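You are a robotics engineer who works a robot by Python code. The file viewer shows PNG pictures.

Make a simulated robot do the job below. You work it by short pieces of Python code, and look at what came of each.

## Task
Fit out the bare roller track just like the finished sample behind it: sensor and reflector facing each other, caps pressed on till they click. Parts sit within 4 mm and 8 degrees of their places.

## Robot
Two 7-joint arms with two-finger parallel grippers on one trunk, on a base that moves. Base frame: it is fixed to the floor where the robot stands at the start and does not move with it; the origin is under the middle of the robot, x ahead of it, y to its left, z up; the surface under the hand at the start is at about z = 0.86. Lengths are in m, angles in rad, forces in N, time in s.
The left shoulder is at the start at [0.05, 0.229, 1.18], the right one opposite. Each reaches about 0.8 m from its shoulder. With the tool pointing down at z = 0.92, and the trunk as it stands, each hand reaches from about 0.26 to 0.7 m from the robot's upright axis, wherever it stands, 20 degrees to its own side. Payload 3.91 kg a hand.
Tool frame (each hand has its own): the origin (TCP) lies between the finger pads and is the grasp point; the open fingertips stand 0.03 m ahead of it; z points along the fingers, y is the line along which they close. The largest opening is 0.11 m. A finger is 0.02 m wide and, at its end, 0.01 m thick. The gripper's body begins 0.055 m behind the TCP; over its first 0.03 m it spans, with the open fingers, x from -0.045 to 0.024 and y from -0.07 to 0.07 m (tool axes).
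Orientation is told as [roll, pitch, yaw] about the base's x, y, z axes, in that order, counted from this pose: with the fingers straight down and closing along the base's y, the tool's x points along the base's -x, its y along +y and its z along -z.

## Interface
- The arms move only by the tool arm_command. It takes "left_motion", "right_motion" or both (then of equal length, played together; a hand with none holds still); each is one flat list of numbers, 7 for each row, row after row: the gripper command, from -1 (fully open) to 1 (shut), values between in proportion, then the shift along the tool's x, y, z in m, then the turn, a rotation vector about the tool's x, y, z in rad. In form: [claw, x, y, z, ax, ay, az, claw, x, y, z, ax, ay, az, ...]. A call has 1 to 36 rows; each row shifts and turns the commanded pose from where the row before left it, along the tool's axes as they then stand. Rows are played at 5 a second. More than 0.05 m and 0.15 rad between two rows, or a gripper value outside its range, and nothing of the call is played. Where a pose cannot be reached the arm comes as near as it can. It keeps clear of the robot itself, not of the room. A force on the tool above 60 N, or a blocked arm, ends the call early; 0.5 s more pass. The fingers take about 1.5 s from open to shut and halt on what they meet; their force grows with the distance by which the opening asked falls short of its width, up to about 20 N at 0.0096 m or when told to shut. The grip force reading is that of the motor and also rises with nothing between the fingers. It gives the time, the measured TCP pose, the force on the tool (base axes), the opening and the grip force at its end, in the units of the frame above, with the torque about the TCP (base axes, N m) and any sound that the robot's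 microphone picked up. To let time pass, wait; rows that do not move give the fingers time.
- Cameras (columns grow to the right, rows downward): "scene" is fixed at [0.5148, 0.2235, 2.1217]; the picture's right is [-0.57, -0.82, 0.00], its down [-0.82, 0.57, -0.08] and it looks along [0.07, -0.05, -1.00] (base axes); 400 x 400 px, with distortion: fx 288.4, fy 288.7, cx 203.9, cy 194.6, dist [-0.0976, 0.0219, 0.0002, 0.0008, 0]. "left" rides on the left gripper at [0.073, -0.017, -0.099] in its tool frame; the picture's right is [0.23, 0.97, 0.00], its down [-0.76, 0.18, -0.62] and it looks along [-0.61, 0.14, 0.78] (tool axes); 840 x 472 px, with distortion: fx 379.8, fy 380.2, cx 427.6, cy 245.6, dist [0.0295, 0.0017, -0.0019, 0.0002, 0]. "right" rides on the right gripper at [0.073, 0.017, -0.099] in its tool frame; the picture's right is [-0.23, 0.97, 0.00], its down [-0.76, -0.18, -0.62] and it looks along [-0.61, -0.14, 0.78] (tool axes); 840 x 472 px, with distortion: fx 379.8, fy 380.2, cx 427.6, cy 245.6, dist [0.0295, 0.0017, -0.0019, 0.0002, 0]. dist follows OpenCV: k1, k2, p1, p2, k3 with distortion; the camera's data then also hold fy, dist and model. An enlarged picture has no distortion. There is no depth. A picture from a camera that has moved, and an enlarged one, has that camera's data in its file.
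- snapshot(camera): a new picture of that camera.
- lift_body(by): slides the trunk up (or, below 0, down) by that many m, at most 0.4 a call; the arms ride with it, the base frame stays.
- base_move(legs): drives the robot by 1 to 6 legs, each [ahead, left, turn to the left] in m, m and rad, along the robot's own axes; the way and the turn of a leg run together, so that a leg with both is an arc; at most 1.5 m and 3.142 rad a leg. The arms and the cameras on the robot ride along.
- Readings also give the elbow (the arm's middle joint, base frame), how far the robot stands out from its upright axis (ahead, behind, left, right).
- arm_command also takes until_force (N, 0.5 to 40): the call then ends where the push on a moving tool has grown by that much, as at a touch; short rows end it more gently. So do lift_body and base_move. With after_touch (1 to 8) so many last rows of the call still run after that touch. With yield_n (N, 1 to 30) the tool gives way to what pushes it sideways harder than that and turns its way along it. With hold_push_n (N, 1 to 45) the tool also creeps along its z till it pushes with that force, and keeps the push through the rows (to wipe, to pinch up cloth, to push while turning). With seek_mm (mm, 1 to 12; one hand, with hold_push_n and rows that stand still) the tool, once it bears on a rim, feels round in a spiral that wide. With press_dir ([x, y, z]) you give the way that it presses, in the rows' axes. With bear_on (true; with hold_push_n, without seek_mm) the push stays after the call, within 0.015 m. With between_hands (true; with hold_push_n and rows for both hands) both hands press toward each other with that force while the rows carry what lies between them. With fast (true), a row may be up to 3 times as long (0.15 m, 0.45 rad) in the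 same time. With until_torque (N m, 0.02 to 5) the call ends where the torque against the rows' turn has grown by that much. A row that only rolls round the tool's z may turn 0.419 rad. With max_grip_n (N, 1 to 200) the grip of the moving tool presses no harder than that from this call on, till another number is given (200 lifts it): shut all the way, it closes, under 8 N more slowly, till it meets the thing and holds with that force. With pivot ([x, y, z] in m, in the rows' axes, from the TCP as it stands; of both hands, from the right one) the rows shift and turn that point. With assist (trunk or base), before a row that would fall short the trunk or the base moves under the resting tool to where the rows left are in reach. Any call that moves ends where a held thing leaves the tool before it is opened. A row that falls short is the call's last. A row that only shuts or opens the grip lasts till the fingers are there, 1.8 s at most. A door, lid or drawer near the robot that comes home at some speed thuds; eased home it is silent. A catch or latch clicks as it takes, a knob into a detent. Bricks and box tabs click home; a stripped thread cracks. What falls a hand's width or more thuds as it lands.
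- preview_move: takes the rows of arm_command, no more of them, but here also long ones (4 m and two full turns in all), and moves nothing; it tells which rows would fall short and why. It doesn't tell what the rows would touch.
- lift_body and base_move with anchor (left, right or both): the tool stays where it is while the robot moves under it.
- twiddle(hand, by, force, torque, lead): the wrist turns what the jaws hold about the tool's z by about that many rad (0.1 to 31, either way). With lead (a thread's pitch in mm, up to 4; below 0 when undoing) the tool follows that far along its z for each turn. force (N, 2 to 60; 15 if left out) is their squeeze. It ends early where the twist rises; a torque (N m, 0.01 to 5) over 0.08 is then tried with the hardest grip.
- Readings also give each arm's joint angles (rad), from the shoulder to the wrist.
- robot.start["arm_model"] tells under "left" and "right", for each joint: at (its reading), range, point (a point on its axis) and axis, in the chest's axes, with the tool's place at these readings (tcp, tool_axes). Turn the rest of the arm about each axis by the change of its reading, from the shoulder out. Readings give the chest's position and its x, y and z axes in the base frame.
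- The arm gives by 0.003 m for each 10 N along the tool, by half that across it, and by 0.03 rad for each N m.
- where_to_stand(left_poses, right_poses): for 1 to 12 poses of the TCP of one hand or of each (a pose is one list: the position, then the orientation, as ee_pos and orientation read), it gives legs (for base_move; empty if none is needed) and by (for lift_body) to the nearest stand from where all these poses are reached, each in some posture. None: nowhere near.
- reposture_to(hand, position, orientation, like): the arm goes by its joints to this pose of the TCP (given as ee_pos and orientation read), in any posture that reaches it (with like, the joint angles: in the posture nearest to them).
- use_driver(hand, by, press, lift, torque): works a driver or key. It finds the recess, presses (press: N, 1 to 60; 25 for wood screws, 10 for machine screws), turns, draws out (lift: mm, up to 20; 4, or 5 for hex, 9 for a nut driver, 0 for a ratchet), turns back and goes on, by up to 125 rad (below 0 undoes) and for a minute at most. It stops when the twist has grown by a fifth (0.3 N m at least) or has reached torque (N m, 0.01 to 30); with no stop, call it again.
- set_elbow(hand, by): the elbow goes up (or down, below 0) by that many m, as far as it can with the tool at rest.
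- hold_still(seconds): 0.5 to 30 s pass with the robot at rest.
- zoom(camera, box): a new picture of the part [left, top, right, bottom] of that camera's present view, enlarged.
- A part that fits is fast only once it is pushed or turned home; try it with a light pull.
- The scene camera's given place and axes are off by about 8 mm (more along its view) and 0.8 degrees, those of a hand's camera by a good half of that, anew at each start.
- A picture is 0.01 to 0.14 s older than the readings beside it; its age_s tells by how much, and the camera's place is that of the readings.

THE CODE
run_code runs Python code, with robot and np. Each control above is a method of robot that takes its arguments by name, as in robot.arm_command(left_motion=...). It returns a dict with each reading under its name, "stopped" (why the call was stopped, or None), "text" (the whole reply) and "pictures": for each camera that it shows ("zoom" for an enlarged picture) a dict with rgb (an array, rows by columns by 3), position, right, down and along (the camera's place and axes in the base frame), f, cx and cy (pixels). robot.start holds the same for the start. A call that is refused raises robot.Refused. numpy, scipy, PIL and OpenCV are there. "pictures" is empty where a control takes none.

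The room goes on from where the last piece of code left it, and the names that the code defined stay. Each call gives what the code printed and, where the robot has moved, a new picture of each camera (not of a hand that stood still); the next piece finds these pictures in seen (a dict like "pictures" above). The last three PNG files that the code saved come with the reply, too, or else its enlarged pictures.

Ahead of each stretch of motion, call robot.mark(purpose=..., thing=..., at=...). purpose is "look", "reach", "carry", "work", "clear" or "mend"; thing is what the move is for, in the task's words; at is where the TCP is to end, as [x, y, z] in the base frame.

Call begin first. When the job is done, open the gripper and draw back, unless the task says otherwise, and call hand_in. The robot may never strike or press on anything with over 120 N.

Request:
begin()

```text
The code runs in /workdir/runs/start0.
time_s: 0.0
left_ee_pos: [0.3912, 0.2352, 1.1829]
left_orientation: [0.0, 0.003, 0.0]
left_contact_force: [0.4, -0.3, -0.6]
left_wrist_torque: [-0.01, -0.01, -0.04]
left_grip_width: 0.1101
left_finger_force: 0.1
left_joint angles: [2.096, 0.937, -1.583, 1.881, 2.005, -1.859, 1.007]
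left_elbow: [0.2209, 0.4651, 1.2841]
right_ee_pos: [0.4051, -0.093, 1.1365]
right_orientation: [-0.001, 0.002, -0.001]
right_contact_force: [-0.2, 0.2, 0.4]
right_wrist_torque: [-0.04, 0.01, 0.02]
right_grip_width: 0.1099
right_finger_force: 0.0
right_joint angles: [1.723, 0.517, -1.278, 1.81, -1.346, 1.892, -1.791]
right_elbow: [0.3236, -0.3648, 1.229]
trunk travel left (down, up): [-0.4, 0.103]
robot x, y, heading: [0.0017, 0.0018, 0.0]
stands out: [0.451, 0.295, 0.529, 0.429]
chest position: [0.0004, 0.0005, 1.1804]
chest axes: [[1.0, 0.0, 0.0], [0.0, 1.0, 0.0], [0.0, 0.0, 1.0]]
at 0 s; pictures: scene, right, left
```

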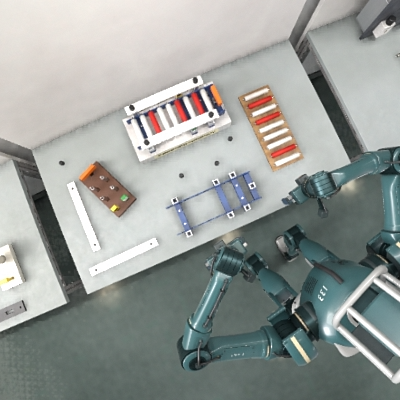

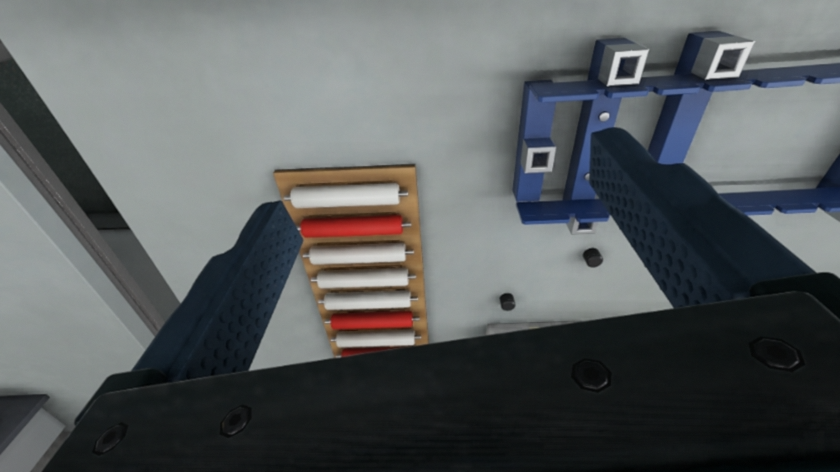

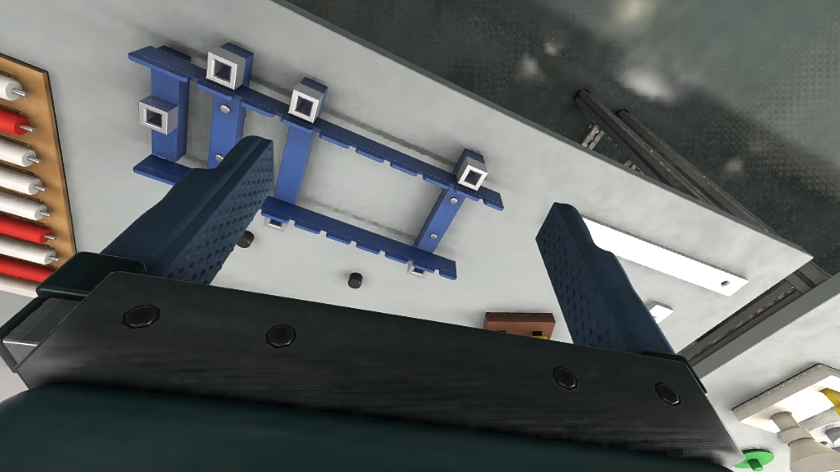

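```python
import numpy as np
from PIL import Image
print(robot.start.keys())
for k,v in robot.start.items():
    if k not in('pictures',): print(k, v if k!='text' else '')
def save(p,name):
    Image.fromarray(p['rgb']).save(name)
z=robot.zoom(camera='scene',box=[110,60,250,200]); p=z['pictures']['zoom']; print({k:(v if k!='rgb' else v.shape) for k,v in p.items()}); save(p,'a.png'); zs1=p
z=robot.zoom(camera='scene',box=[150,135,280,265]); p=z['pictures']['zoom']; save(p,'b.png'); zs2=p
z=robot.zoom(camera='scene',box=[45,145,185,285]); p=z['pictures']['zoom']; save(p,'c.png'); zs3=p
```

```text
dict_keys(['stopped', 'text', 'time_s', 'left_ee_pos', 'left_orientation', 'left_contact_force', 'left_wrist_torque', 'left_grip_width', 'left_finger_force', 'left_joint angles', 'left_elbow', 'right_ee_pos', 'right_orientation', 'right_contact_force', 'right_wrist_torque', 'right_grip_width', 'right_finger_force', 'right_joint angles', 'right_elbow', 'trunk travel left (down, up)', 'robot x, y, heading', 'stands out', 'chest position', 'chest axes', 'pictures', 'arm_model'])
stopped None
text 
time_s 0.0
left_ee_pos [0.3912, 0.2352, 1.1829]
left_orientation [0.0, 0.003, 0.0]
left_contact_force [0.4, -0.3, -0.6]
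left_wrist_torque [-0.01, -0.01, -0.04]
left_grip_width 0.1101
left_finger_force 0.1
left_joint angles [2.096, 0.937, -1.583, 1.881, 2.005, -1.859, 1.007]
left_elbow [0.2209, 0.4651, 1.2841]
right_ee_pos [0.4051, -0.093, 1.1365]
right_orientation [-0.001, 0.002, -0.001]
right_contact_force [-0.2, 0.2, 0.4]
right_wrist_torque [-0.04, 0.01, 0.02]
right_grip_width 0.1099
right_finger_force 0.0
right_joint angles [1.723, 0.517, -1.278, 1.81, -1.346, 1.892, -1.791]
right_elbow [0.3236, -0.3648, 1.229]
trunk travel left (down, up) [-0.4, 0.103]
robot x, y, heading [0.0017, 0.0018, 0.0]
stands out [0.451, 0.295, 0.529, 0.429]
chest position [0.0004, 0.0005, 1.1804]
chest axes [[1.0, 0.0, 0.0], [0.0, 1.0, 0.0], [0.0, 0.0, 1.0]]
arm_model {'left': {'at': [2.09579, 0.93689, -1.58336, 1.88112, 2.00591, -1.85843, 1.00758], 'range': [[-1.15192, 2.96706], [-0.40143, 2.56563], [-2.56563, 2.56563], [0.03491, 2.51327], [-2.86234, 2.86234], [-2.00713, 2.00713], [-3.00197, 3.00197]], 'point': [[0.05, 0.1646, 0.0], [0.05, 0.229, 0.0], [0.0977, 0.3039, 0.0276], [0.223, 0.4669, 0.0999], [0.2863, 0.4009, 0.1351], [0.391, 0.2357, 0.193], [0.3909, 0.2356, 0.138]], 'axis': [[0.0, -1.0, 0.0], [-0.5012, 0.0, 0.8653], [-0.5125, -0.8057, -0.2968], [0.4924, 0.0074, -0.8703], [-0.5133, 0.81, -0.2835], [-0.8449, -0.5349, 0.0017], [0.0016, 0.0007, 1.0]], 'slides': [False, False, False, False, False, False, False], 'tcp': [0.3907, 0.2355, 0.003], 'tool_axes': [[-1.0, -0.0011, 0.0016], [-0.0011, 1.0, -0.0007], [-0.0016, -0.0007, -1.0]]}, 'right': {'at': [1.72194, 0.51627, -1.27793, 1.81043, -1.34547, 1.89159, -1.79071], 'range': [[-1.15192, 2.96706], [-0.40143, 2.56563], [-2.56563, 2.56563], [0.03491, 2.51327], [-2.86234, 2.86234], [-2.00713, 2.00713], [-3.00197, 3.00197]], 'point': [[0.05, -0.1646, 0.0],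 [0.05, -0.229, 0.0], [0.13, -0.2749, 0.0122], [0.325, -0.3654, 0.0477], [0.3636, -0.2821, 0.0823], [0.406, -0.0932, 0.1466], [0.406, -0.0932, 0.0916]], 'axis': [[0.0, -1.0, 0.0], [0.1506, 0.0, -0.9886], [0.8597, -0.4937, 0.131], [-0.2852, -0.2511, 0.925], [0.2076, 0.926, 0.3154], [-0.9758, 0.2187, 0.0002], [-0.0002, 0.0001, -1.0]], 'slides': [False, False, False, False, False, False, False], 'tcp': [0.406, -0.0932, -0.0434], 'tool_axes': [[-1.0, 0.0006, 0.0002], [0.0006, 1.0, 0.0001], [-0.0002, 0.0001, -1.0]]}}
{'position': array([0.5148, 0.2235, 2.1217]), 'right': array([-0.5726, -0.8199,  0.    ]), 'down': array([-0.8172,  0.5707, -0.0812]), 'along': array([ 0.0666, -0.0465, -0.9967]), 'f': 799.1, 'cx': 269.1, 'cy': 384.7, 'age_s': 0.095, 'rgb': (400, 400, 3)}
at 0 s; pictures: a.png, b.png, c.png
```

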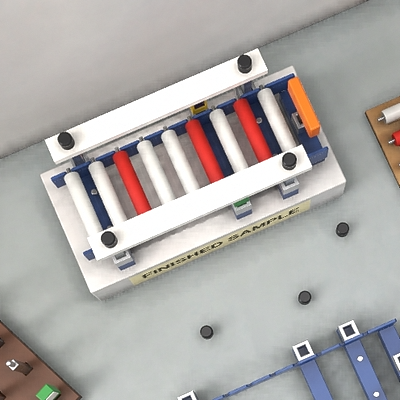

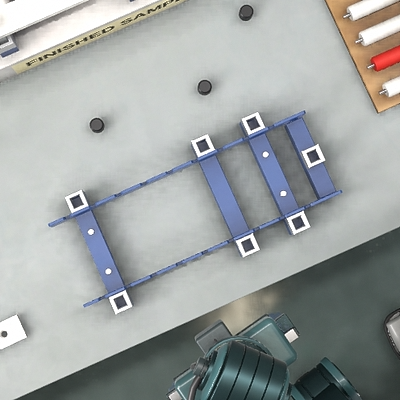

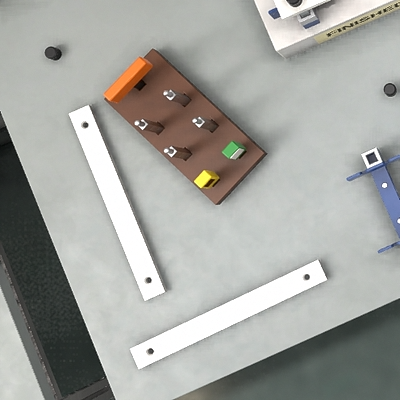

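```python
Z={}
def zm(name,box,cam='scene',up=2):
    p=robot.zoom(camera=cam,box=box)['pictures']['zoom']; Z[name]=p
    im=Image.fromarray(p['rgb']); im=im.resize((im.width*up,im.height*up),Image.BICUBIC); im.save(name+'.png'); return p
zm('s1',[118,95,185,162]); zm('s2',[168,70,235,137]); zm('s3',[72,152,142,222])
```

```text
at 0 s; pictures: s1.png, s2.png, s3.png
```

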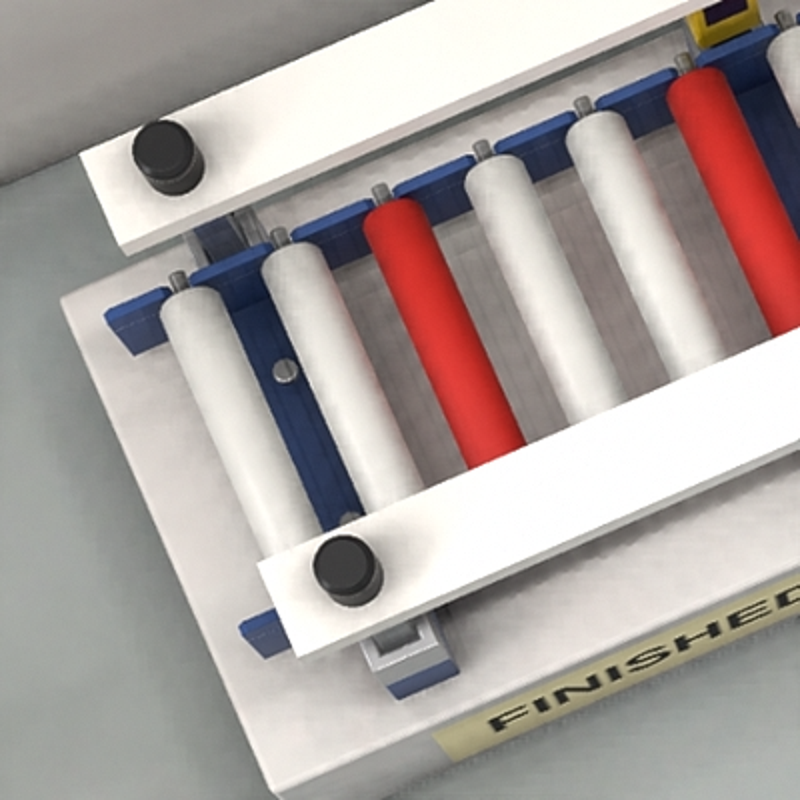

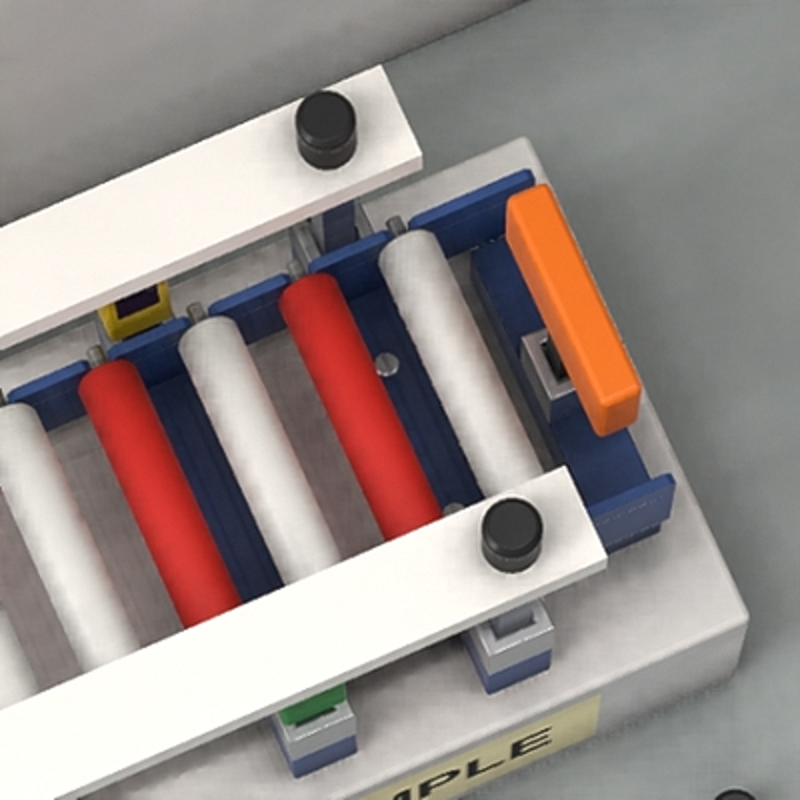

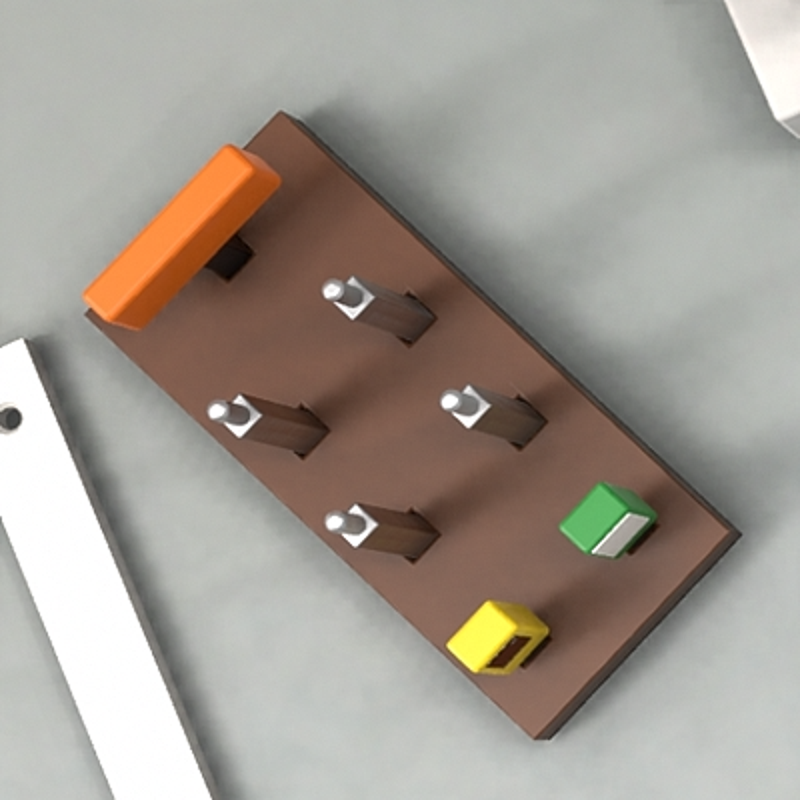

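```python
zm('s4',[160,180,227,247]); zm('s5',[203,160,270,227]); zm('s6',[225,80,315,175])
```

```text
at 0 s; pictures: s4.png, s5.png, s6.png
```

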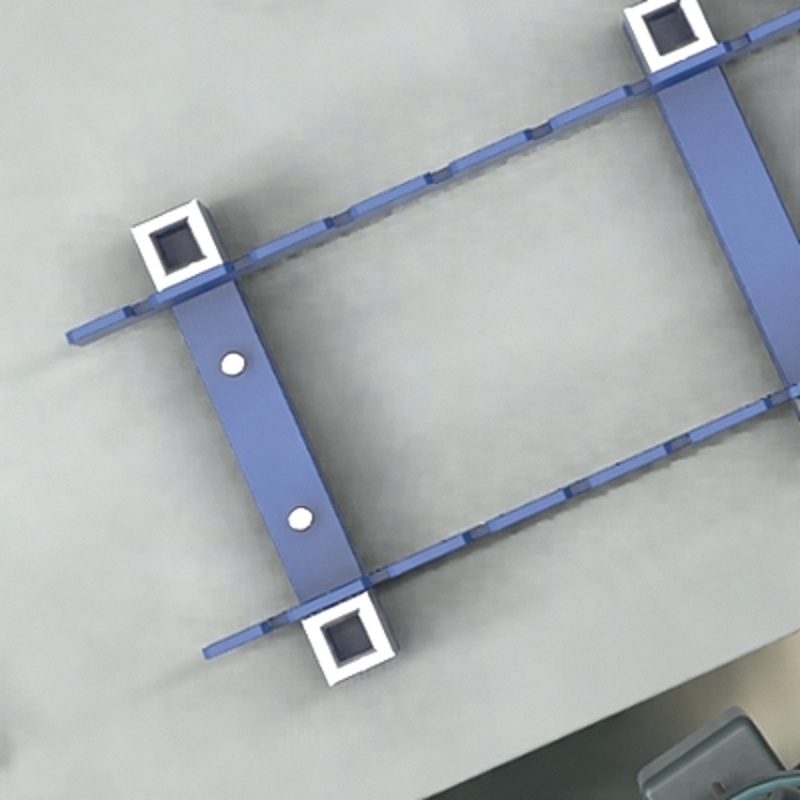

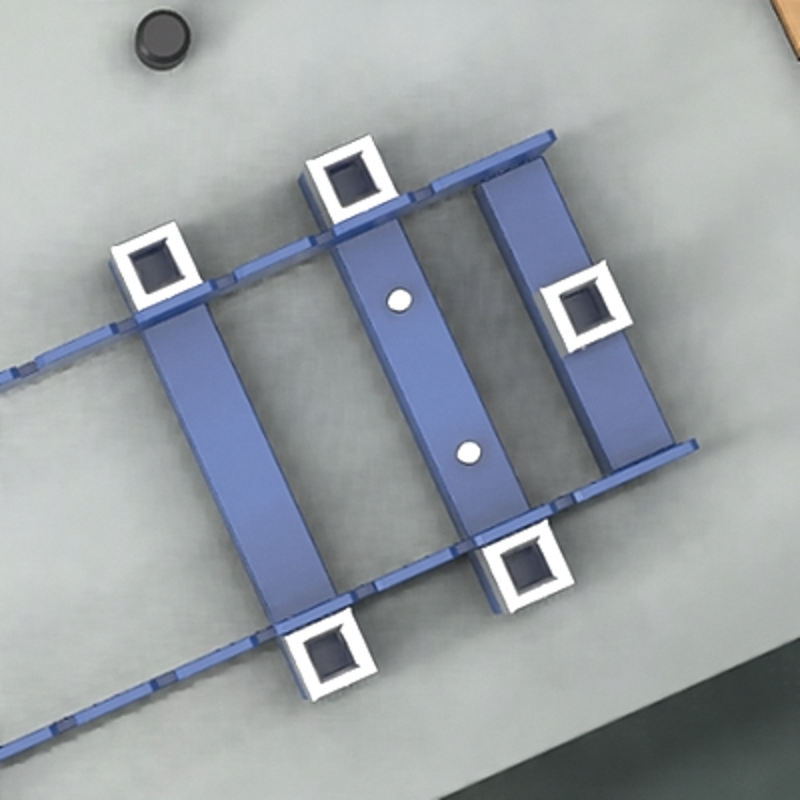

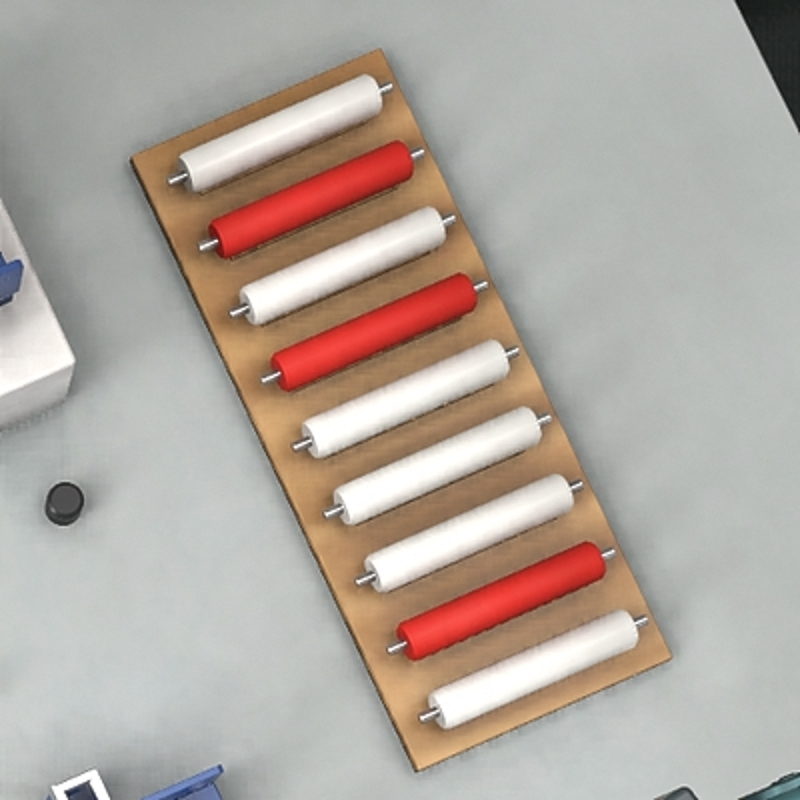

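```python
import cv2
print({k:{a:(b if a!='rgb' else b.shape) for a,b in v.items()} for k,v in robot.start['pictures'].items()})
def Rcam(p): return np.stack([p['right'],p['down'],p['along']],1)
def Kof(p): return np.array([[p['f'],0,p['cx']],[0,p.get('fy',p['f']),p['cy']],[0,0,1.]])
def Dof(p): return np.array(p.get('dist',[0,0,0,0,0]),float)
def proj(p,X):
    X=np.atleast_2d(np.array(X,float)); c=(X-p['position'])@Rcam(p)
    return cv2.projectPoints(c.reshape(-1,1,3),np.zeros(3),np.zeros(3),Kof(p),Dof(p))[0].reshape(-1,2)
def ray(p,uv):
    n=cv2.undistortPoints(np.array(uv,float).reshape(-1,1,2),Kof(p),Dof(p)).reshape(-1,2)
    d=np.c_[n,np.ones(len(n))]@Rcam(p).T
    return d/np.linalg.norm(d,axis=1,keepdims=True)
def onz(p,uv,z):
    d=ray(p,uv); t=(z-p['position'][2])/d[:,2]
    return p['position']+d*t[:,None]
def topview(p,z,x0,x1,y0,y1,res=0.001):
    xs=np.arange(x1,x0,-res); ys=np.arange(y1,y0,-res)
    X,Y=np.meshgrid(xs,ys,indexing='ij')
    uv=proj(p,np.c_[X.ravel(),Y.ravel(),np.full(X.size,z)]).astype(np.float32)
    return cv2.remap(p['rgb'],uv[:,0].reshape(X.shape),uv[:,1].reshape(X.shape),cv2.INTER_CUBIC)
S0=robot.start['pictures']
im=topview(S0['scene'],0.86,0.2,1.2,-0.5,0.9,0.00125)
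for x in np.arange(0.2,1.21,0.1):
    r=int((1.2-x)/0.00125); cv2.line(im,(0,r),(im.shape[1],r),(255,255,0),1); cv2.putText(im,'%.1f'%x,(0,r),0,0.5,(255,0,0))
for y in np.arange(-0.5,0.91,0.1):
    c=int((0.9-y)/0.00125); cv2.line(im,(c,0),(c,im.shape[0]),(255,255,0),1); cv2.putText(im,'%.1f'%y,(c,15),0,0.5,(255,0,0))
Image.fromarray(im).save('top.png')
zm('r1',[490,0,840,250],'right',1); zm('l1',[110,30,530,290],'left',1)
print(Z['r1']['rgb'].shape)
```

```text
{'scene': {'position': array([0.5148, 0.2235, 2.1217]), 'right': array([-0.5726, -0.8199,  0.    ]), 'down': array([-0.8172,  0.5707, -0.0812]), 'along': array([ 0.0666, -0.0465, -0.9967]), 'f': 288.4, 'cx': 203.9, 'cy': 194.6, 'fy': 288.7, 'dist': array([-0.0976,  0.0219,  0.0002,  0.0008,  0.    ]), 'model': 'radial', 'age_s': 0.095, 'rgb': (400, 400, 3)}, 'right': {'position': array([ 0.3326, -0.0759,  1.2348]), 'right': array([2.270e-01, 9.739e-01, 4.000e-04]), 'down': array([ 0.7618, -0.1778,  0.6228]), 'along': array([ 0.6067, -0.141 , -0.7823]), 'f': 379.8, 'cx': 427.6, 'cy': 245.6, 'fy': 380.2, 'dist': array([ 0.0295,  0.0017, -0.0019,  0.0002,  0.    ]), 'model': 'radial', 'age_s': 0.049, 'rgb': (472, 840, 3)}, 'left': {'position': array([0.3168, 0.2179, 1.2818]), 'right': array([-2.283e-01,  9.736e-01, -1.000e-04]), 'down': array([0.7626, 0.1789, 0.6217]), 'along': array([ 0.6052,  0.1418, -0.7833]), 'f': 379.8, 'cx': 427.6, 'cy': 245.6, 'fy': 380.2, 'dist': array([ 0.0295,  0.0017, -0.0019,  0.0002,  0.    ]), 'model': 'radial', 'age_s': 0.028, 'rgb': (472, 840, 3)}}
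(475, 840, 3)
at 0 s; pictures: top.png, r1.png, l1.png
```

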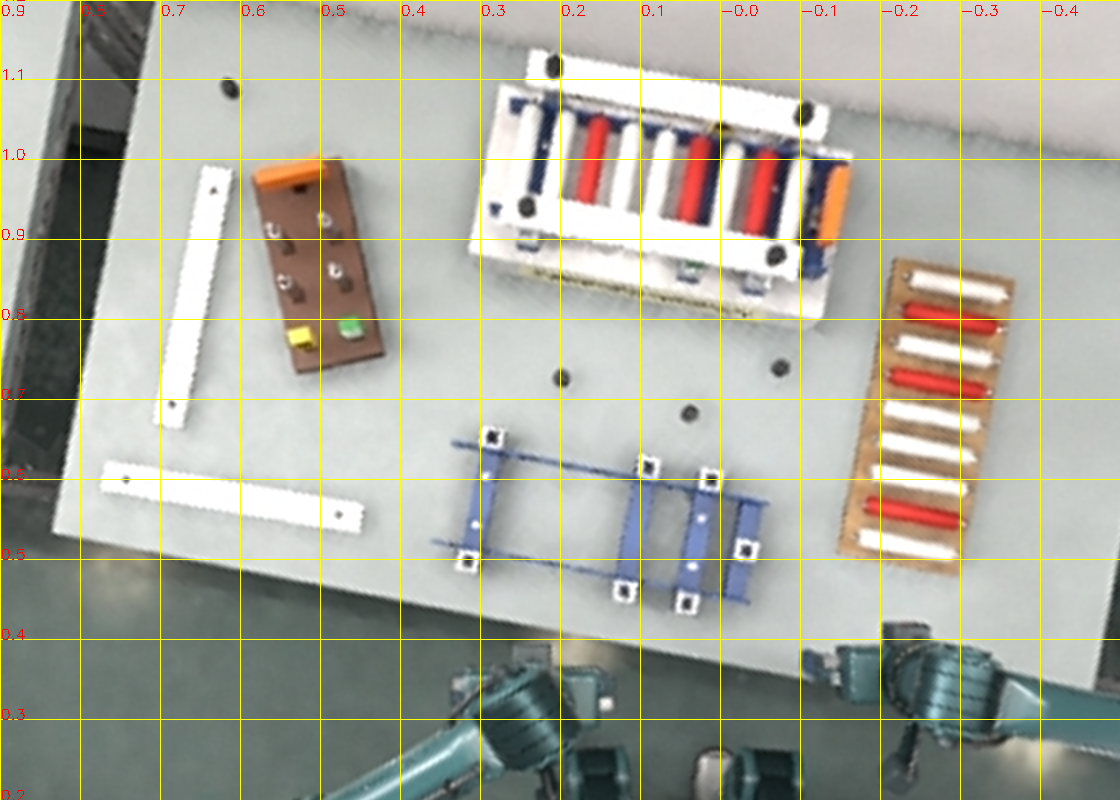

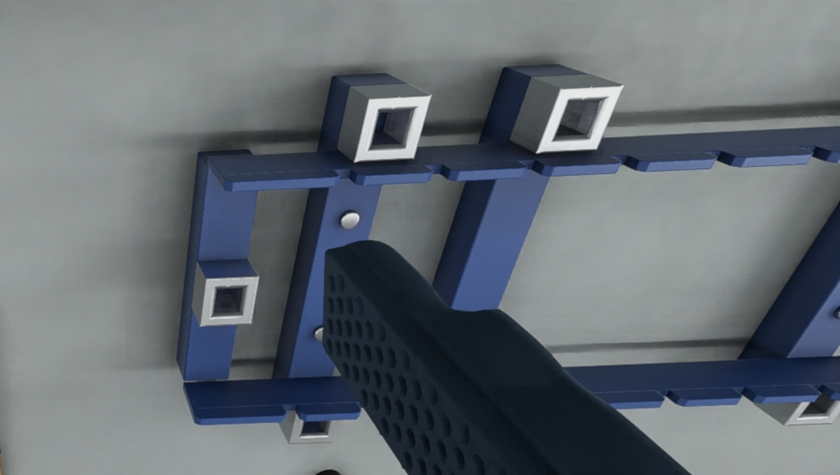

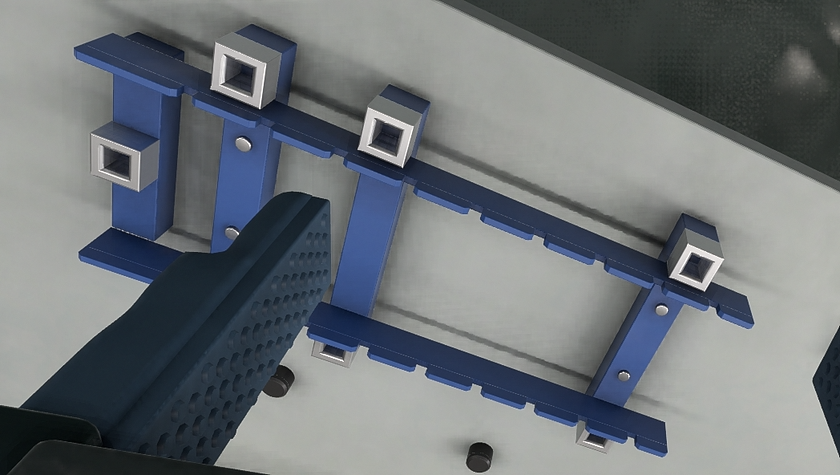

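```python
zm('s7',[170,170,400,400]); zm('l2',[420,0,840,300],'left',1); zm('l3',[440,230,840,472],'left',1)
for nm,P in dict(farcap=[1.085,0.61,0.885],stop=[0.96,0.53,0.93],rail=[0.83,0.66,0.885],post=[0.9,0.5,0.95]).items():
    for yaw in (0,-0.8):
        r=robot.where_to_stand(left_poses=[P+[0,0,yaw]]); print(nm,yaw,r['text'])
r=robot.where_to_stand(right_poses=[[0.83,-0.3,0.89,0,0,1.39]]); print(r)
r=robot.where_to_stand(right_poses=[[0.83,-0.3,0.89,0,0,-1.75]]); print(r)
```

```text
farcap 0 legs: [[0.3, 0.525, 0.0], [0.0, 0.0, -1.571]]
by: -0.2
farcap -0.8 legs: [[0.3, 0.525, 0.0], [0.0, 0.0, -1.571]]
by: -0.2
stop 0 legs: [[0.225, 0.375, 0.0], [0.0, 0.0, -1.047]]
by: 0.0
stop -0.8 legs: [[0.225, 0.375, 0.0], [0.0, 0.0, -1.047]]
by: 0.0
rail 0 legs: [[0.3, 0.45, 0.0]]
by: 0.0
rail -0.8 legs: [[0.3, 0.45, 0.0]]
by: 0.0
post 0 legs: [[0.3, 0.375, 0.0], [0.0, 0.0, -0.262]]
by: 0.0
post -0.8 legs: [[0.3, 0.375, 0.0], [0.0, 0.0, -0.262]]
by: 0.0
{'stopped': None, 'text': 'legs: [[0.15, -0.075, 0.0], [0.0, 0.0, 1.047]]\nby: 0.0', 'legs': [[0.15, -0.075, 0.0], [0.0, 0.0, 1.047]], 'by': 0.0, 'pictures': {}}
{'stopped': None, 'text': 'legs: [[0.15, -0.075, 0.0], [0.0, 0.0, 1.047]]\nby: 0.0', 'legs': [[0.15, -0.075, 0.0], [0.0, 0.0, 1.047]], 'by': 0.0, 'pictures': {}}
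at 0 s; pictures: scene, s7.png, l2.png, l3.png
```

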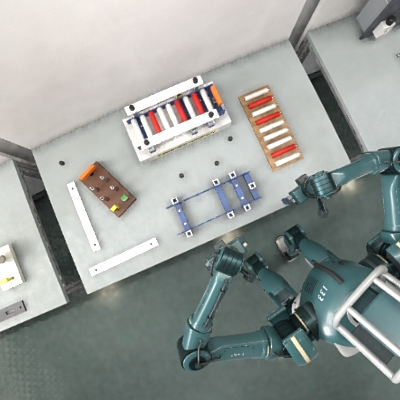

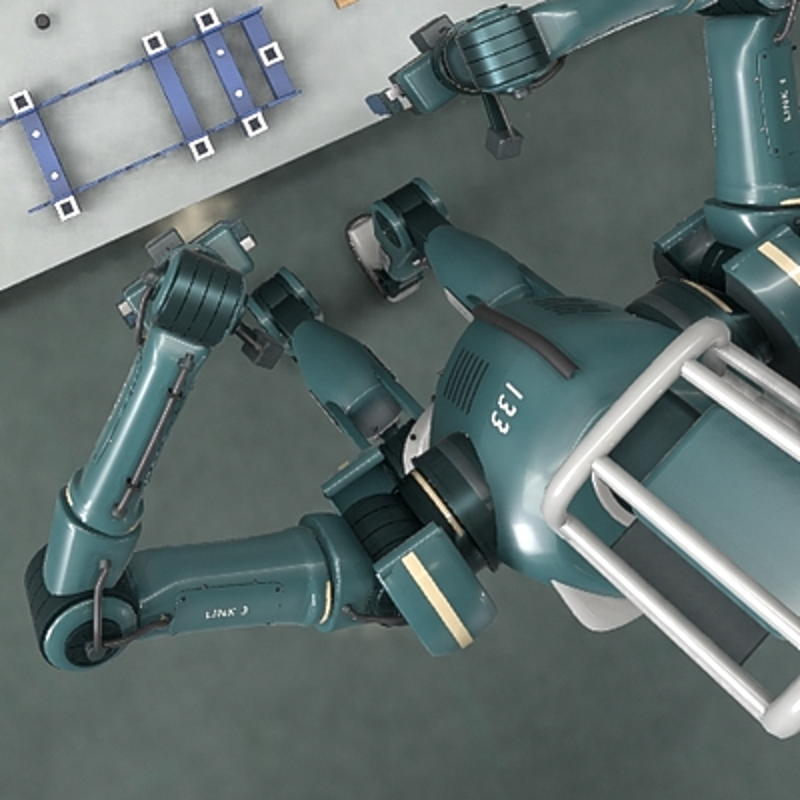

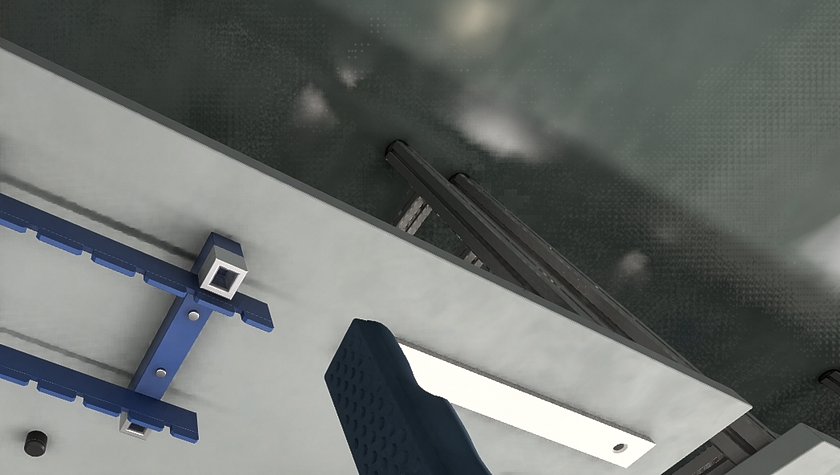

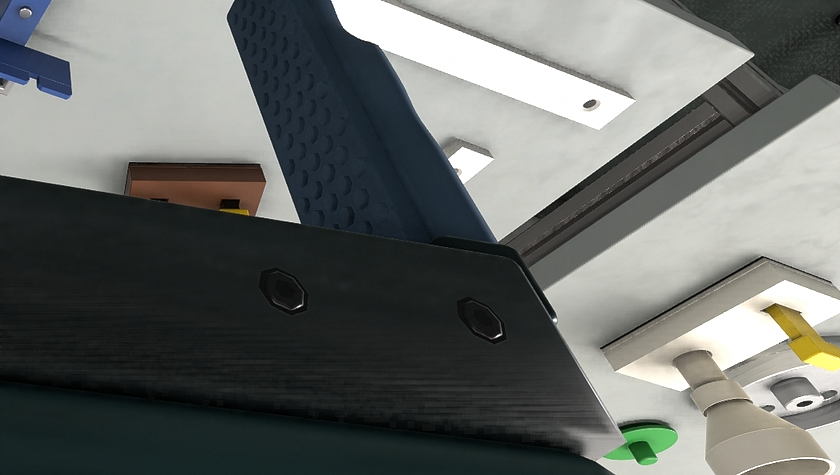

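```python
zm('r2',[570,25,770,137],'right',1); zm('r3',[505,125,645,204],'right',1); zm('l4',[190,35,350,135],'left',1)
```

```text
at 0 s; pictures: r2.png, r3.png, l4.png
```

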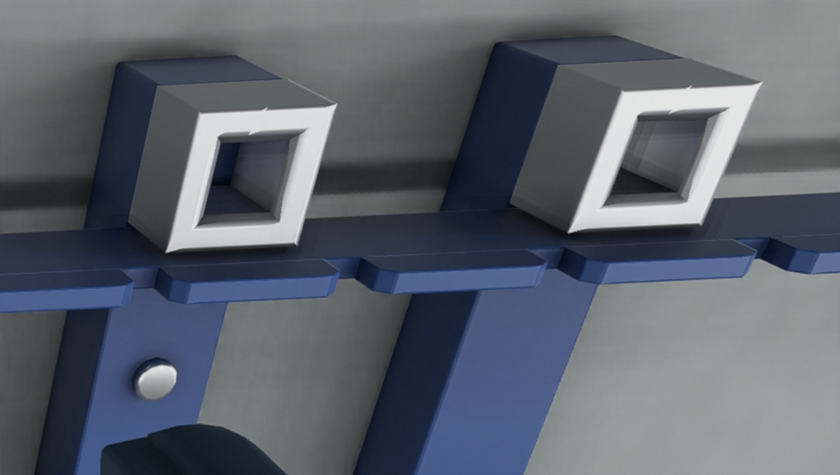

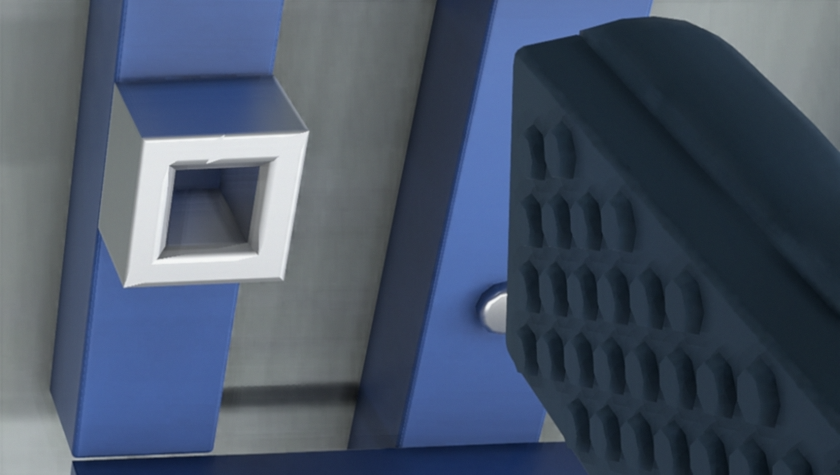

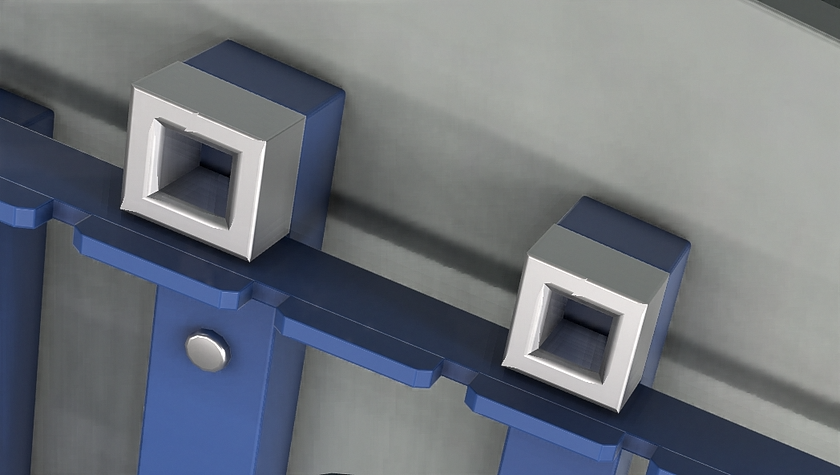

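```python
zm('r4',[260,155,440,256],'right',1); zm('r5',[480,235,620,314],'right',1); zm('r6',[270,220,520,361],'right',1)
```

```text
at 0 s; pictures: r4.png, r5.png, r6.png
```

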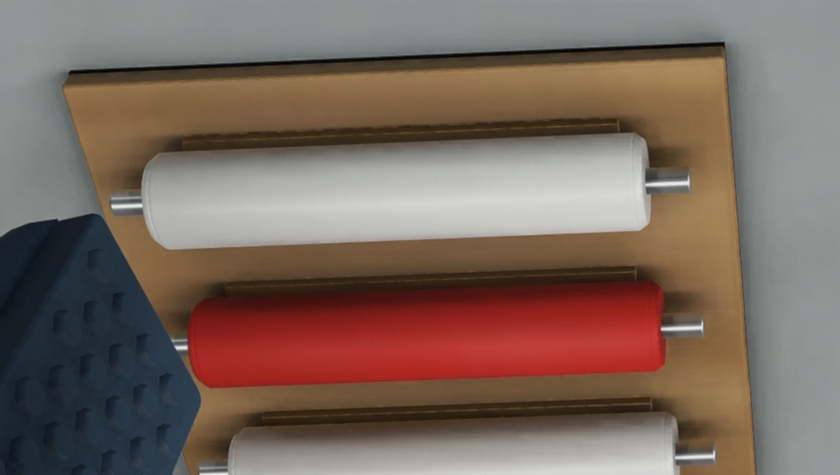

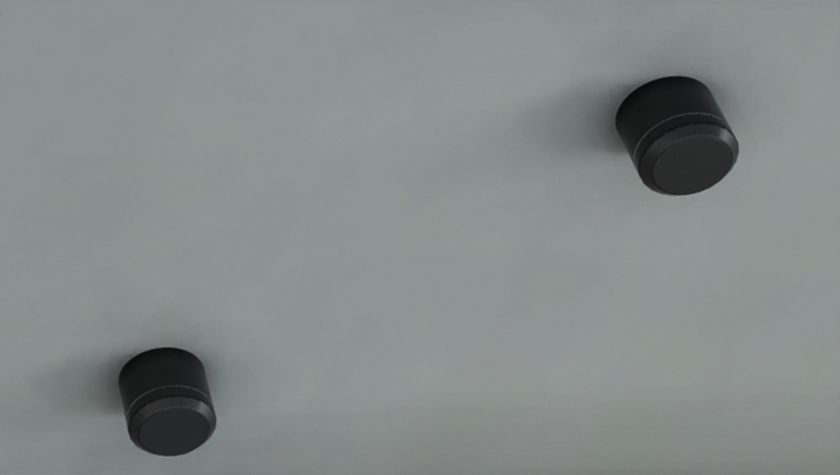

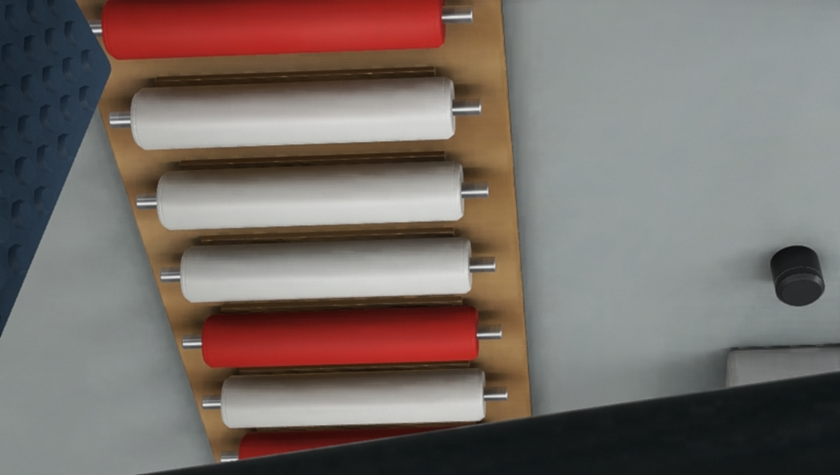

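```python
zm('l5',[120,35,260,145],'left',1); zm('l6',[385,140,545,290],'left',1); zm('r7',[700,55,840,225],'right',1)
for k in ['l5','l6','r7']: print(Z[k]['rgb'].shape, Z[k]['position'],Z[k]['f'])
print(Z['l4']['position'],Z['r2']['position'])
```

```text
(475, 840, 3) [0.3168 0.2179 1.2818] 1657.2
(475, 840, 3) [0.3168 0.2179 1.2818] 1205.9
(475, 840, 3) [ 0.3326 -0.0759  1.2348] 1084.1
[0.3168 0.2179 1.2818] [ 0.3326 -0.0759  1.2348]
at 0 s; pictures: l5.png, l6.png, r7.png
```

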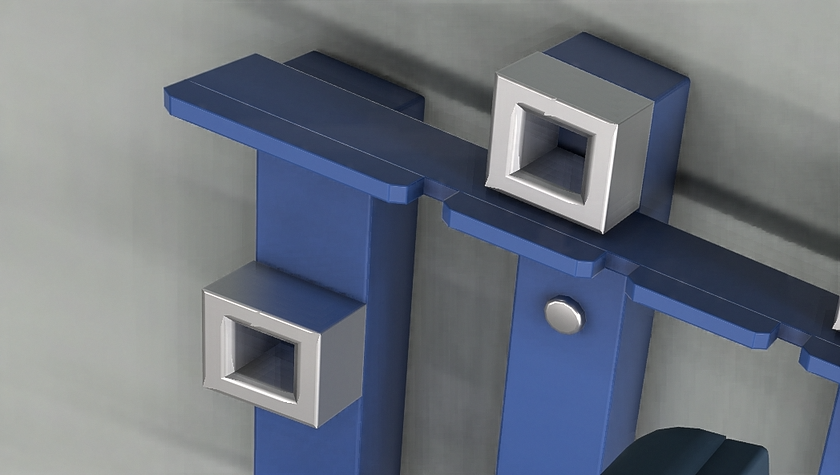

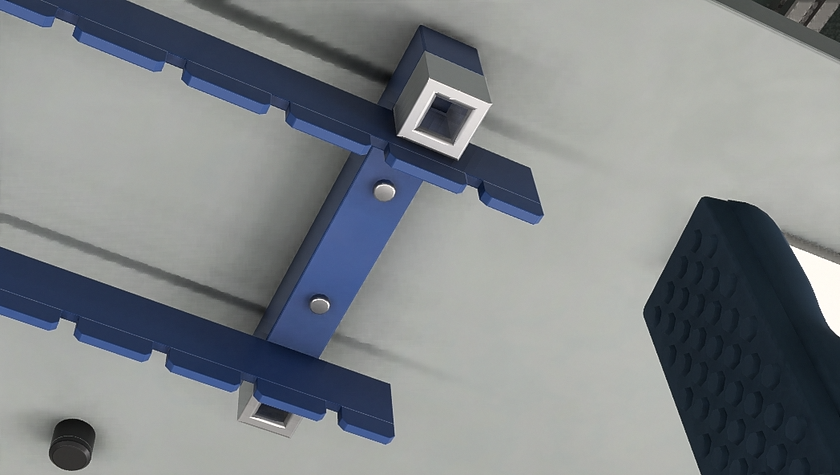

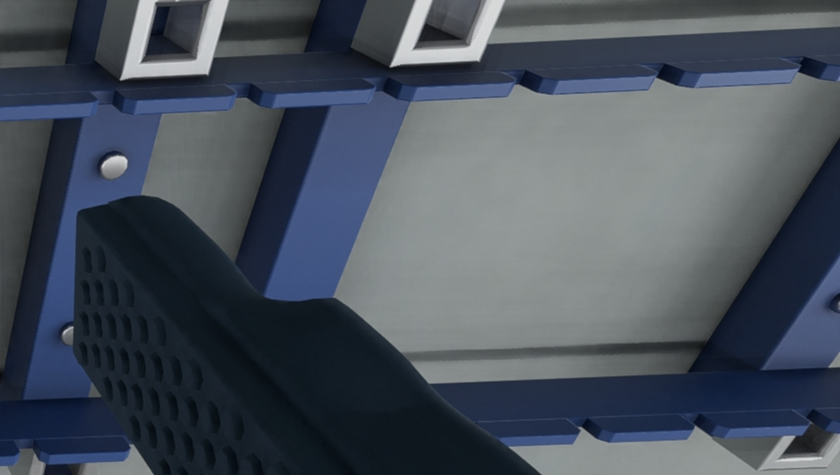

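```python
from scipy.optimize import least_squares
from scipy.spatial.transform import Rotation as Rot
np.set_printoptions(precision=4,suppress=True,linewidth=150)
PAR={}; PRI={}
def par(n,v,s=None):
    PAR[n]=float(v)
    if s is not None: PRI[n]=(float(v),s)
for c,st,sr in (('scene',0.008,0.012),('left',0.004,0.007),('right',0.004,0.007)):
    for i in range(3): par(f'{c}_t{i}',0,st); par(f'{c}_w{i}',0,sr)
CAM={}  # picture name -> (camera, shot id, upscale)
def reg(name,cam,shot,up=1):
    CAM[name]=(cam,shot,up)
    if cam!='scene' and f'{shot}_t0' not in PAR:
        for i in range(3): par(f'{shot}_t{i}',0,0.0006); par(f'{shot}_w{i}',0,0.0012)
def campose(name,P=None):
    P=P or PAR; p=Z[name]; cam,shot,up=CAM[name]
    R=Rcam(p); U,_,Vt=np.linalg.svd(R); R=U@Vt
    t=np.array([P[f'{cam}_t{i}'] for i in range(3)]); w=np.array([P[f'{cam}_w{i}'] for i in range(3)])
    if cam!='scene':
        t=t+[P[f'{shot}_t{i}'] for i in range(3)]; w=w+[P[f'{shot}_w{i}'] for i in range(3)]
    return p['position']+R@t, R@cv2.Rodrigues(w)[0]
def cp(name,P=None):
    pos,R=campose(name,P); q=dict(Z[name]); q.update(position=pos,right=R[:,0],down=R[:,1],along=R[:,2]); return q
def toimg(name,uv): up=CAM[name][2]; return (np.array(uv,float)+0.5)/up-0.5
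def todisp(name,uv): up=CAM[name][2]; return (np.array(uv,float)+0.5)*up-0.5
for k in Z:
    reg(k,{'s':'scene','l':'left','r':'right'}[k[0]],{'s':'S','l':'L0','r':'R0'}[k[0]],2 if k[0]=='s' else 1)
for n,v in dict(ox=0.548,oy=0.165,th=-0.187,p=0.04,A=0.077,Bs=0.2,w=0.025,zs=0.9,zc=0.88,z0=0.86,bolt=0.03,zb=0.882,Bp=0.14,Bn=0.06).items(): par(n,v)
def T(a,b,z,P=None):
    P=P or PAR; c,s=np.cos(P['th']),np.sin(P['th'])
    return np.array([P['ox']+c*a-s*b,P['oy']+s*a+c*b,z])
def sock(n,P=None):
    P=P or PAR
    return dict(PN1=(-P['A'],P['Bp']),PF1=(P['A'],P['Bp']),PN2=(-P['A'],-P['Bp']),PF2=(P['A'],-P['Bp']),SN=(-P['A'],-P['Bn']),SF=(P['A'],-P['Bn']),ST=(0,-P['Bs']))[n]
def sc(n,sa,sb,z='zs'):
    def f(P):
        a,b=sock(n,P); return T(a+sa*P['w']/2,b+sb*P['w']/2,P[z],P)
    return f
def bolt(sa,sb): return lambda P:T(sa*P['bolt'],sb*P['Bp'],P['zb'],P)
OBS=[]
def ob(pic,uv,f,s=1.5,tag=''): OBS.append((pic,toimg(pic,uv),f,s/CAM[pic][2],tag))
def quad(pic,n,pts,order=((-1,-1),(-1,1),(1,1),(1,-1)),z='zs',s=1.5):
    for uv,o in zip(pts,order):
        if uv is not None: ob(pic,uv,sc(n,*o,z),s,f'{n}{o}{z}')
quad('r2','PN2',[(200,113),(337,104),(298,245),(166,252)]); quad('r2','SN',[(622,91),(762,82),(702,225),(569,233)])
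quad('r2','PN2',[(118,62),(238,56)],z='z0',s=2); quad('r2','PN2',[(157,86)],z='zc'); quad('r2','SN',[(496,42),(617,36)],z='z0',s=2); quad('r2','SN',[(557,66)],z='zc')
quad('r3','ST',[(143,139),(309,131),(284,280),(126,287)]); quad('r3','ST',[(116,82),(274,76)],z='zc',s=2)
quad('l4','PN2',[(133,86),(266,141),(250,262),(121,208)]); quad('l4','PN2',[(228,40),(345,91)],z='z0',s=2); quad('l4','PN2',[(181,62),(305,116)],z='zc')
quad('l4','SN',[(528,255),(648,305),(619,412),(502,364)]); quad('l4','SN',[(585,196),(691,242)],z='z0',s=2); quad('l4','SN',[(557,224),(670,272)],z='zc')
quad('l5','ST',[(203,289),(320,334),(317,428),(203,386)]); quad('l5','ST',[(257,262),(365,304)],z='zc')
quad('l6','PN1',[(429,77),(492,104),(459,159),(397,135)]); quad('l6','PN1',[(420,25),(477,49)],z='z0'); quad('l6','PF1',[None,None,(290,438),(237,418)])
quad('r7','PF1',[None,None,(828,463),(750,468)],s=3)
so=((1,1),(1,-1),(-1,-1),(-1,1))
quad('s4','PF1',[(131,228),(196,199),(224,263),(160,292)],so); quad('s4','PN1',[(303,621),(367,593),(395,656),(332,685)],so)
quad('s5','SF',[(111,249),(175,221),(204,283),(139,312)],so); quad('s5','PF2',[(305,162),(371,134),(399,196),(334,225)],so)
quad('s5','SN',[(285,636),(350,608),(378,671),(313,701)],so); quad('s5','PN2',[(481,549),(547,520),(575,584),(510,613)],so); quad('s5','ST',[(540,288),(605,260),(634,323),(568,352)],so)
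for pic,uv,o in [('r2',(156,381),(-1,-1)),('l4',(207,352),(-1,-1)),('l6',(384,191),(-1,1)),('l6',(319,305),(1,1)),('s4',(232,364),(1,1)),('s4',(300,518),(-1,1)),('s5',(399,300),(1,-1)),('s5',(469,452),(-1,-1))]: ob(pic,uv,bolt(*o),1.5,'bolt')
def pin(q,X):
    c=(X-q[0])@q[1]; return c[:2]/c[2]
def resid(P,obs):
    cache={}; r=[]
    for pic,uv,f,s,tag in obs:
        if pic not in cache: cache[pic]=campose(pic,P)
        z=Z[pic]; n=pin(cache[pic],f(P))
        r+=[(n[0]*z['f']+z['cx']-uv[0])/s,(n[1]*z['f']+z['cy']-uv[1])/s]
    return r
EXTRA=[]
def solve(free=None,obs=None,show=2.5):
    obs=OBS if obs is None else obs
    names=list(free or PAR); x0=np.array([PAR[n] for n in names])
    def F(x):
        P=dict(PAR); P.update(zip(names,x))
        r=resid(P,obs)+[(P[n]-PRI[n][0])/PRI[n][1] for n in names if n in PRI]
        for e in EXTRA: r+=list(np.atleast_1d(e(P)))
        return np.array(r)
    s=least_squares(F,x0,x_scale=1e-3,loss='soft_l1',f_scale=2.0)
    PAR.update(zip(names,s.x)); C=np.linalg.pinv(s.jac.T@s.jac); SD=dict(zip(names,np.sqrt(np.diag(C))))
    r=np.array(resid(PAR,obs)).reshape(-1,2); print('rms',np.sqrt((r**2).mean()))
    for o,e in zip(obs,r):
        if np.abs(e).max()>show: print('  off',o[0],o[4],e*o[3])
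    return SD
SD=solve()
for n in PAR: print(n,round(PAR[n],4),round(SD[n],4),end=' | ')
```

```text
rms 0.5174843598289125
scene_t0 -0.0029 0.0063 | scene_w0 -0.0038 0.0055 | scene_t1 -0.0022 0.0064 | scene_w1 -0.0042 0.0053 | scene_t2 0.0088 0.0085 | scene_w2 -0.0028 0.0049 | left_t0 0.0044 0.0036 | left_w0 0.0072 0.003 | left_t1 0.0025 0.0031 | left_w1 0.0019 0.0037 | left_t2 -0.0076 0.004 | left_w2 -0.0038 0.004 | right_t0 -0.0034 0.0036 | right_w0 -0.0001 0.003 | right_t1 -0.0007 0.0031 | right_w1 -0.0033 0.0038 | right_t2 0.0053 0.0041 | right_w2 0.006 0.004 | R0_t0 -0.0001 0.0006 | R0_w0 -0.0 0.0012 | R0_t1 -0.0 0.0006 | R0_w1 -0.0001 0.0012 | R0_t2 0.0001 0.0006 | R0_w2 0.0002 0.0012 | L0_t0 0.0001 0.0006 | L0_w0 0.0002 0.0012 | L0_t1 0.0001 0.0006 | L0_w1 0.0001 0.0012 | L0_t2 -0.0001 0.0006 | L0_w2 -0.0001 0.0012 | ox 0.549 0.0043 | oy 0.1725 0.0036 | th -0.1881 0.0048 | p -0.1722 0.0 | A 0.0754 0.0008 | Bs 0.1909 0.002 | w 0.0248 0.0003 | zs 0.9044 0.006 | zc 0.8829 0.0062 | z0 0.8599 0.0064 | bolt 0.0301 0.0004 | zb 0.8855 0.0062 | Bp 0.1337 0.0014 | Bn 0.0573 0.0006 |
at 0 s; pictures: none, as the robot has not moved
```

```python
PAR['p']=0.038; PRI['p']=(0.038,0.002)
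def toT(X,P=None):
    P=P or PAR; X=np.atleast_2d(X); c,s=np.cos(P['th']),np.sin(P['th']); dx=X[:,0]-P['ox']; dy=X[:,1]-P['oy']
    return np.c_[c*dx+s*dy,-s*dx+c*dy,X[:,2]]
def tri(*o):
    A=np.zeros((3,3)); b=np.zeros(3); L=[]
    for pic,uv in o:
        q=cp(pic); d=ray(q,toimg(pic,uv))[0]; M=np.eye(3)-np.outer(d,d); A+=M; b+=M@q['position']; L.append((M,q['position']))
    X=np.linalg.solve(A,b); return X,[round(float(np.linalg.norm(M@(X-c))),4) for M,c in L]
def at(pic,uv,z): return onz(cp(pic),toimg(pic,uv),z)
def show(*o):
    X,e=tri(*o); print(X,toT(X)[0],e); return X
print('roller1 axle ends'); show(('r4',(111,205)),('s6',(647,620))); show(('r4',(689,180)),('s6',(420,718)))
print('roller2'); show(('r4',(703,327)),('s6',(388,651)))
print('3'); show(('r6',(110,120)),('s6',(582,484))); show(('r6',(481,108)),('s6',(357,582)))
print('5'); show(('r6',(161,275)),('s6',(518,351))); show(('r6',(495,265)),('s6',(293,447)))
print('7'); show(('r6',(203,403)),('s6',(455,218))); show(('r6',(507,395)),('s6',(230,314)))
print('tray corners'); show(('r4',(64,87)),('s6',(672,657))); show(('r4',(725,57)),('s6',(417,771)))
print('cap'); show(('r5',(693,165)),('s5',(163,36)),)
print('roller ends on z');
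ends=[((420,718),(647,620)),((388,651),(614,552)),((357,582),(582,484)),((325,514),(550,418)),((293,447),(518,351)),((262,380),(487,285)),((230,314),(455,218)),((199,247),(423,153)),((168,182),(391,88))]
for e in ends: print(toT(at('s6',e,0.878)).ravel())
```

```text
roller1 axle ends
[ 0.507  -0.2783  0.8807] [ 0.043  -0.4507  0.8807] [0.0, 0.0]
[ 0.5331 -0.149   0.8781] [ 0.0445 -0.3188  0.8781] [0.0001, 0.0001]
roller2
[ 0.5721 -0.1558  0.88  ] [ 0.0841 -0.3183  0.88  ] [0.0002, 0.0002]
3
[ 0.5865 -0.2942  0.8789] [ 0.124  -0.4515  0.8789] [0.0001, 0.0001]
[ 0.6118 -0.1637  0.8796] [ 0.1245 -0.3186  0.8796] [0.0003, 0.0003]
5
[ 0.665  -0.3087  0.8794] [ 0.2038 -0.4511  0.8794] [0.0001, 0.0001]
[ 0.6912 -0.1789  0.8788] [ 0.2054 -0.3187  0.8788] [0.0001, 0.0001]
7
[ 0.7438 -0.3237  0.8799] [ 0.2841 -0.4511  0.8799] [0.0002, 0.0002]
[ 0.77   -0.1936  0.8796] [ 0.2855 -0.3184  0.8796] [0.0001, 0.0001]
tray corners
[ 0.483  -0.2829  0.8662] [ 0.0203 -0.4597  0.8662] [0.0004, 0.0004]
[ 0.511  -0.1347  0.8662] [ 0.02   -0.3089  0.8662] [0.0002, 0.0002]
cap
[0.6825 0.049  0.8768] [ 0.1542 -0.0964  0.8768] [0.0, 0.0]
roller ends on z
[ 0.0445 -0.319   0.878   0.0432 -0.4519  0.878 ]
[ 0.0842 -0.3187  0.878   0.0837 -0.4517  0.878 ]
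[ 0.1248 -0.3194  0.878   0.1241 -0.4519  0.878 ]
[ 0.1654 -0.3193  0.878   0.1638 -0.4517  0.878 ]
[ 0.2056 -0.319   0.878   0.2041 -0.4518  0.878 ]
[ 0.2458 -0.3193  0.878   0.2439 -0.4521  0.878 ]
[ 0.2859 -0.3188  0.878   0.2846 -0.4521  0.878 ]
[ 0.3264 -0.319   0.878   0.3245 -0.4517  0.878 ]
[ 0.3662 -0.3187  0.878   0.3646 -0.4512  0.878 ]
at 0 s; pictures: none, as the robot has not moved
```

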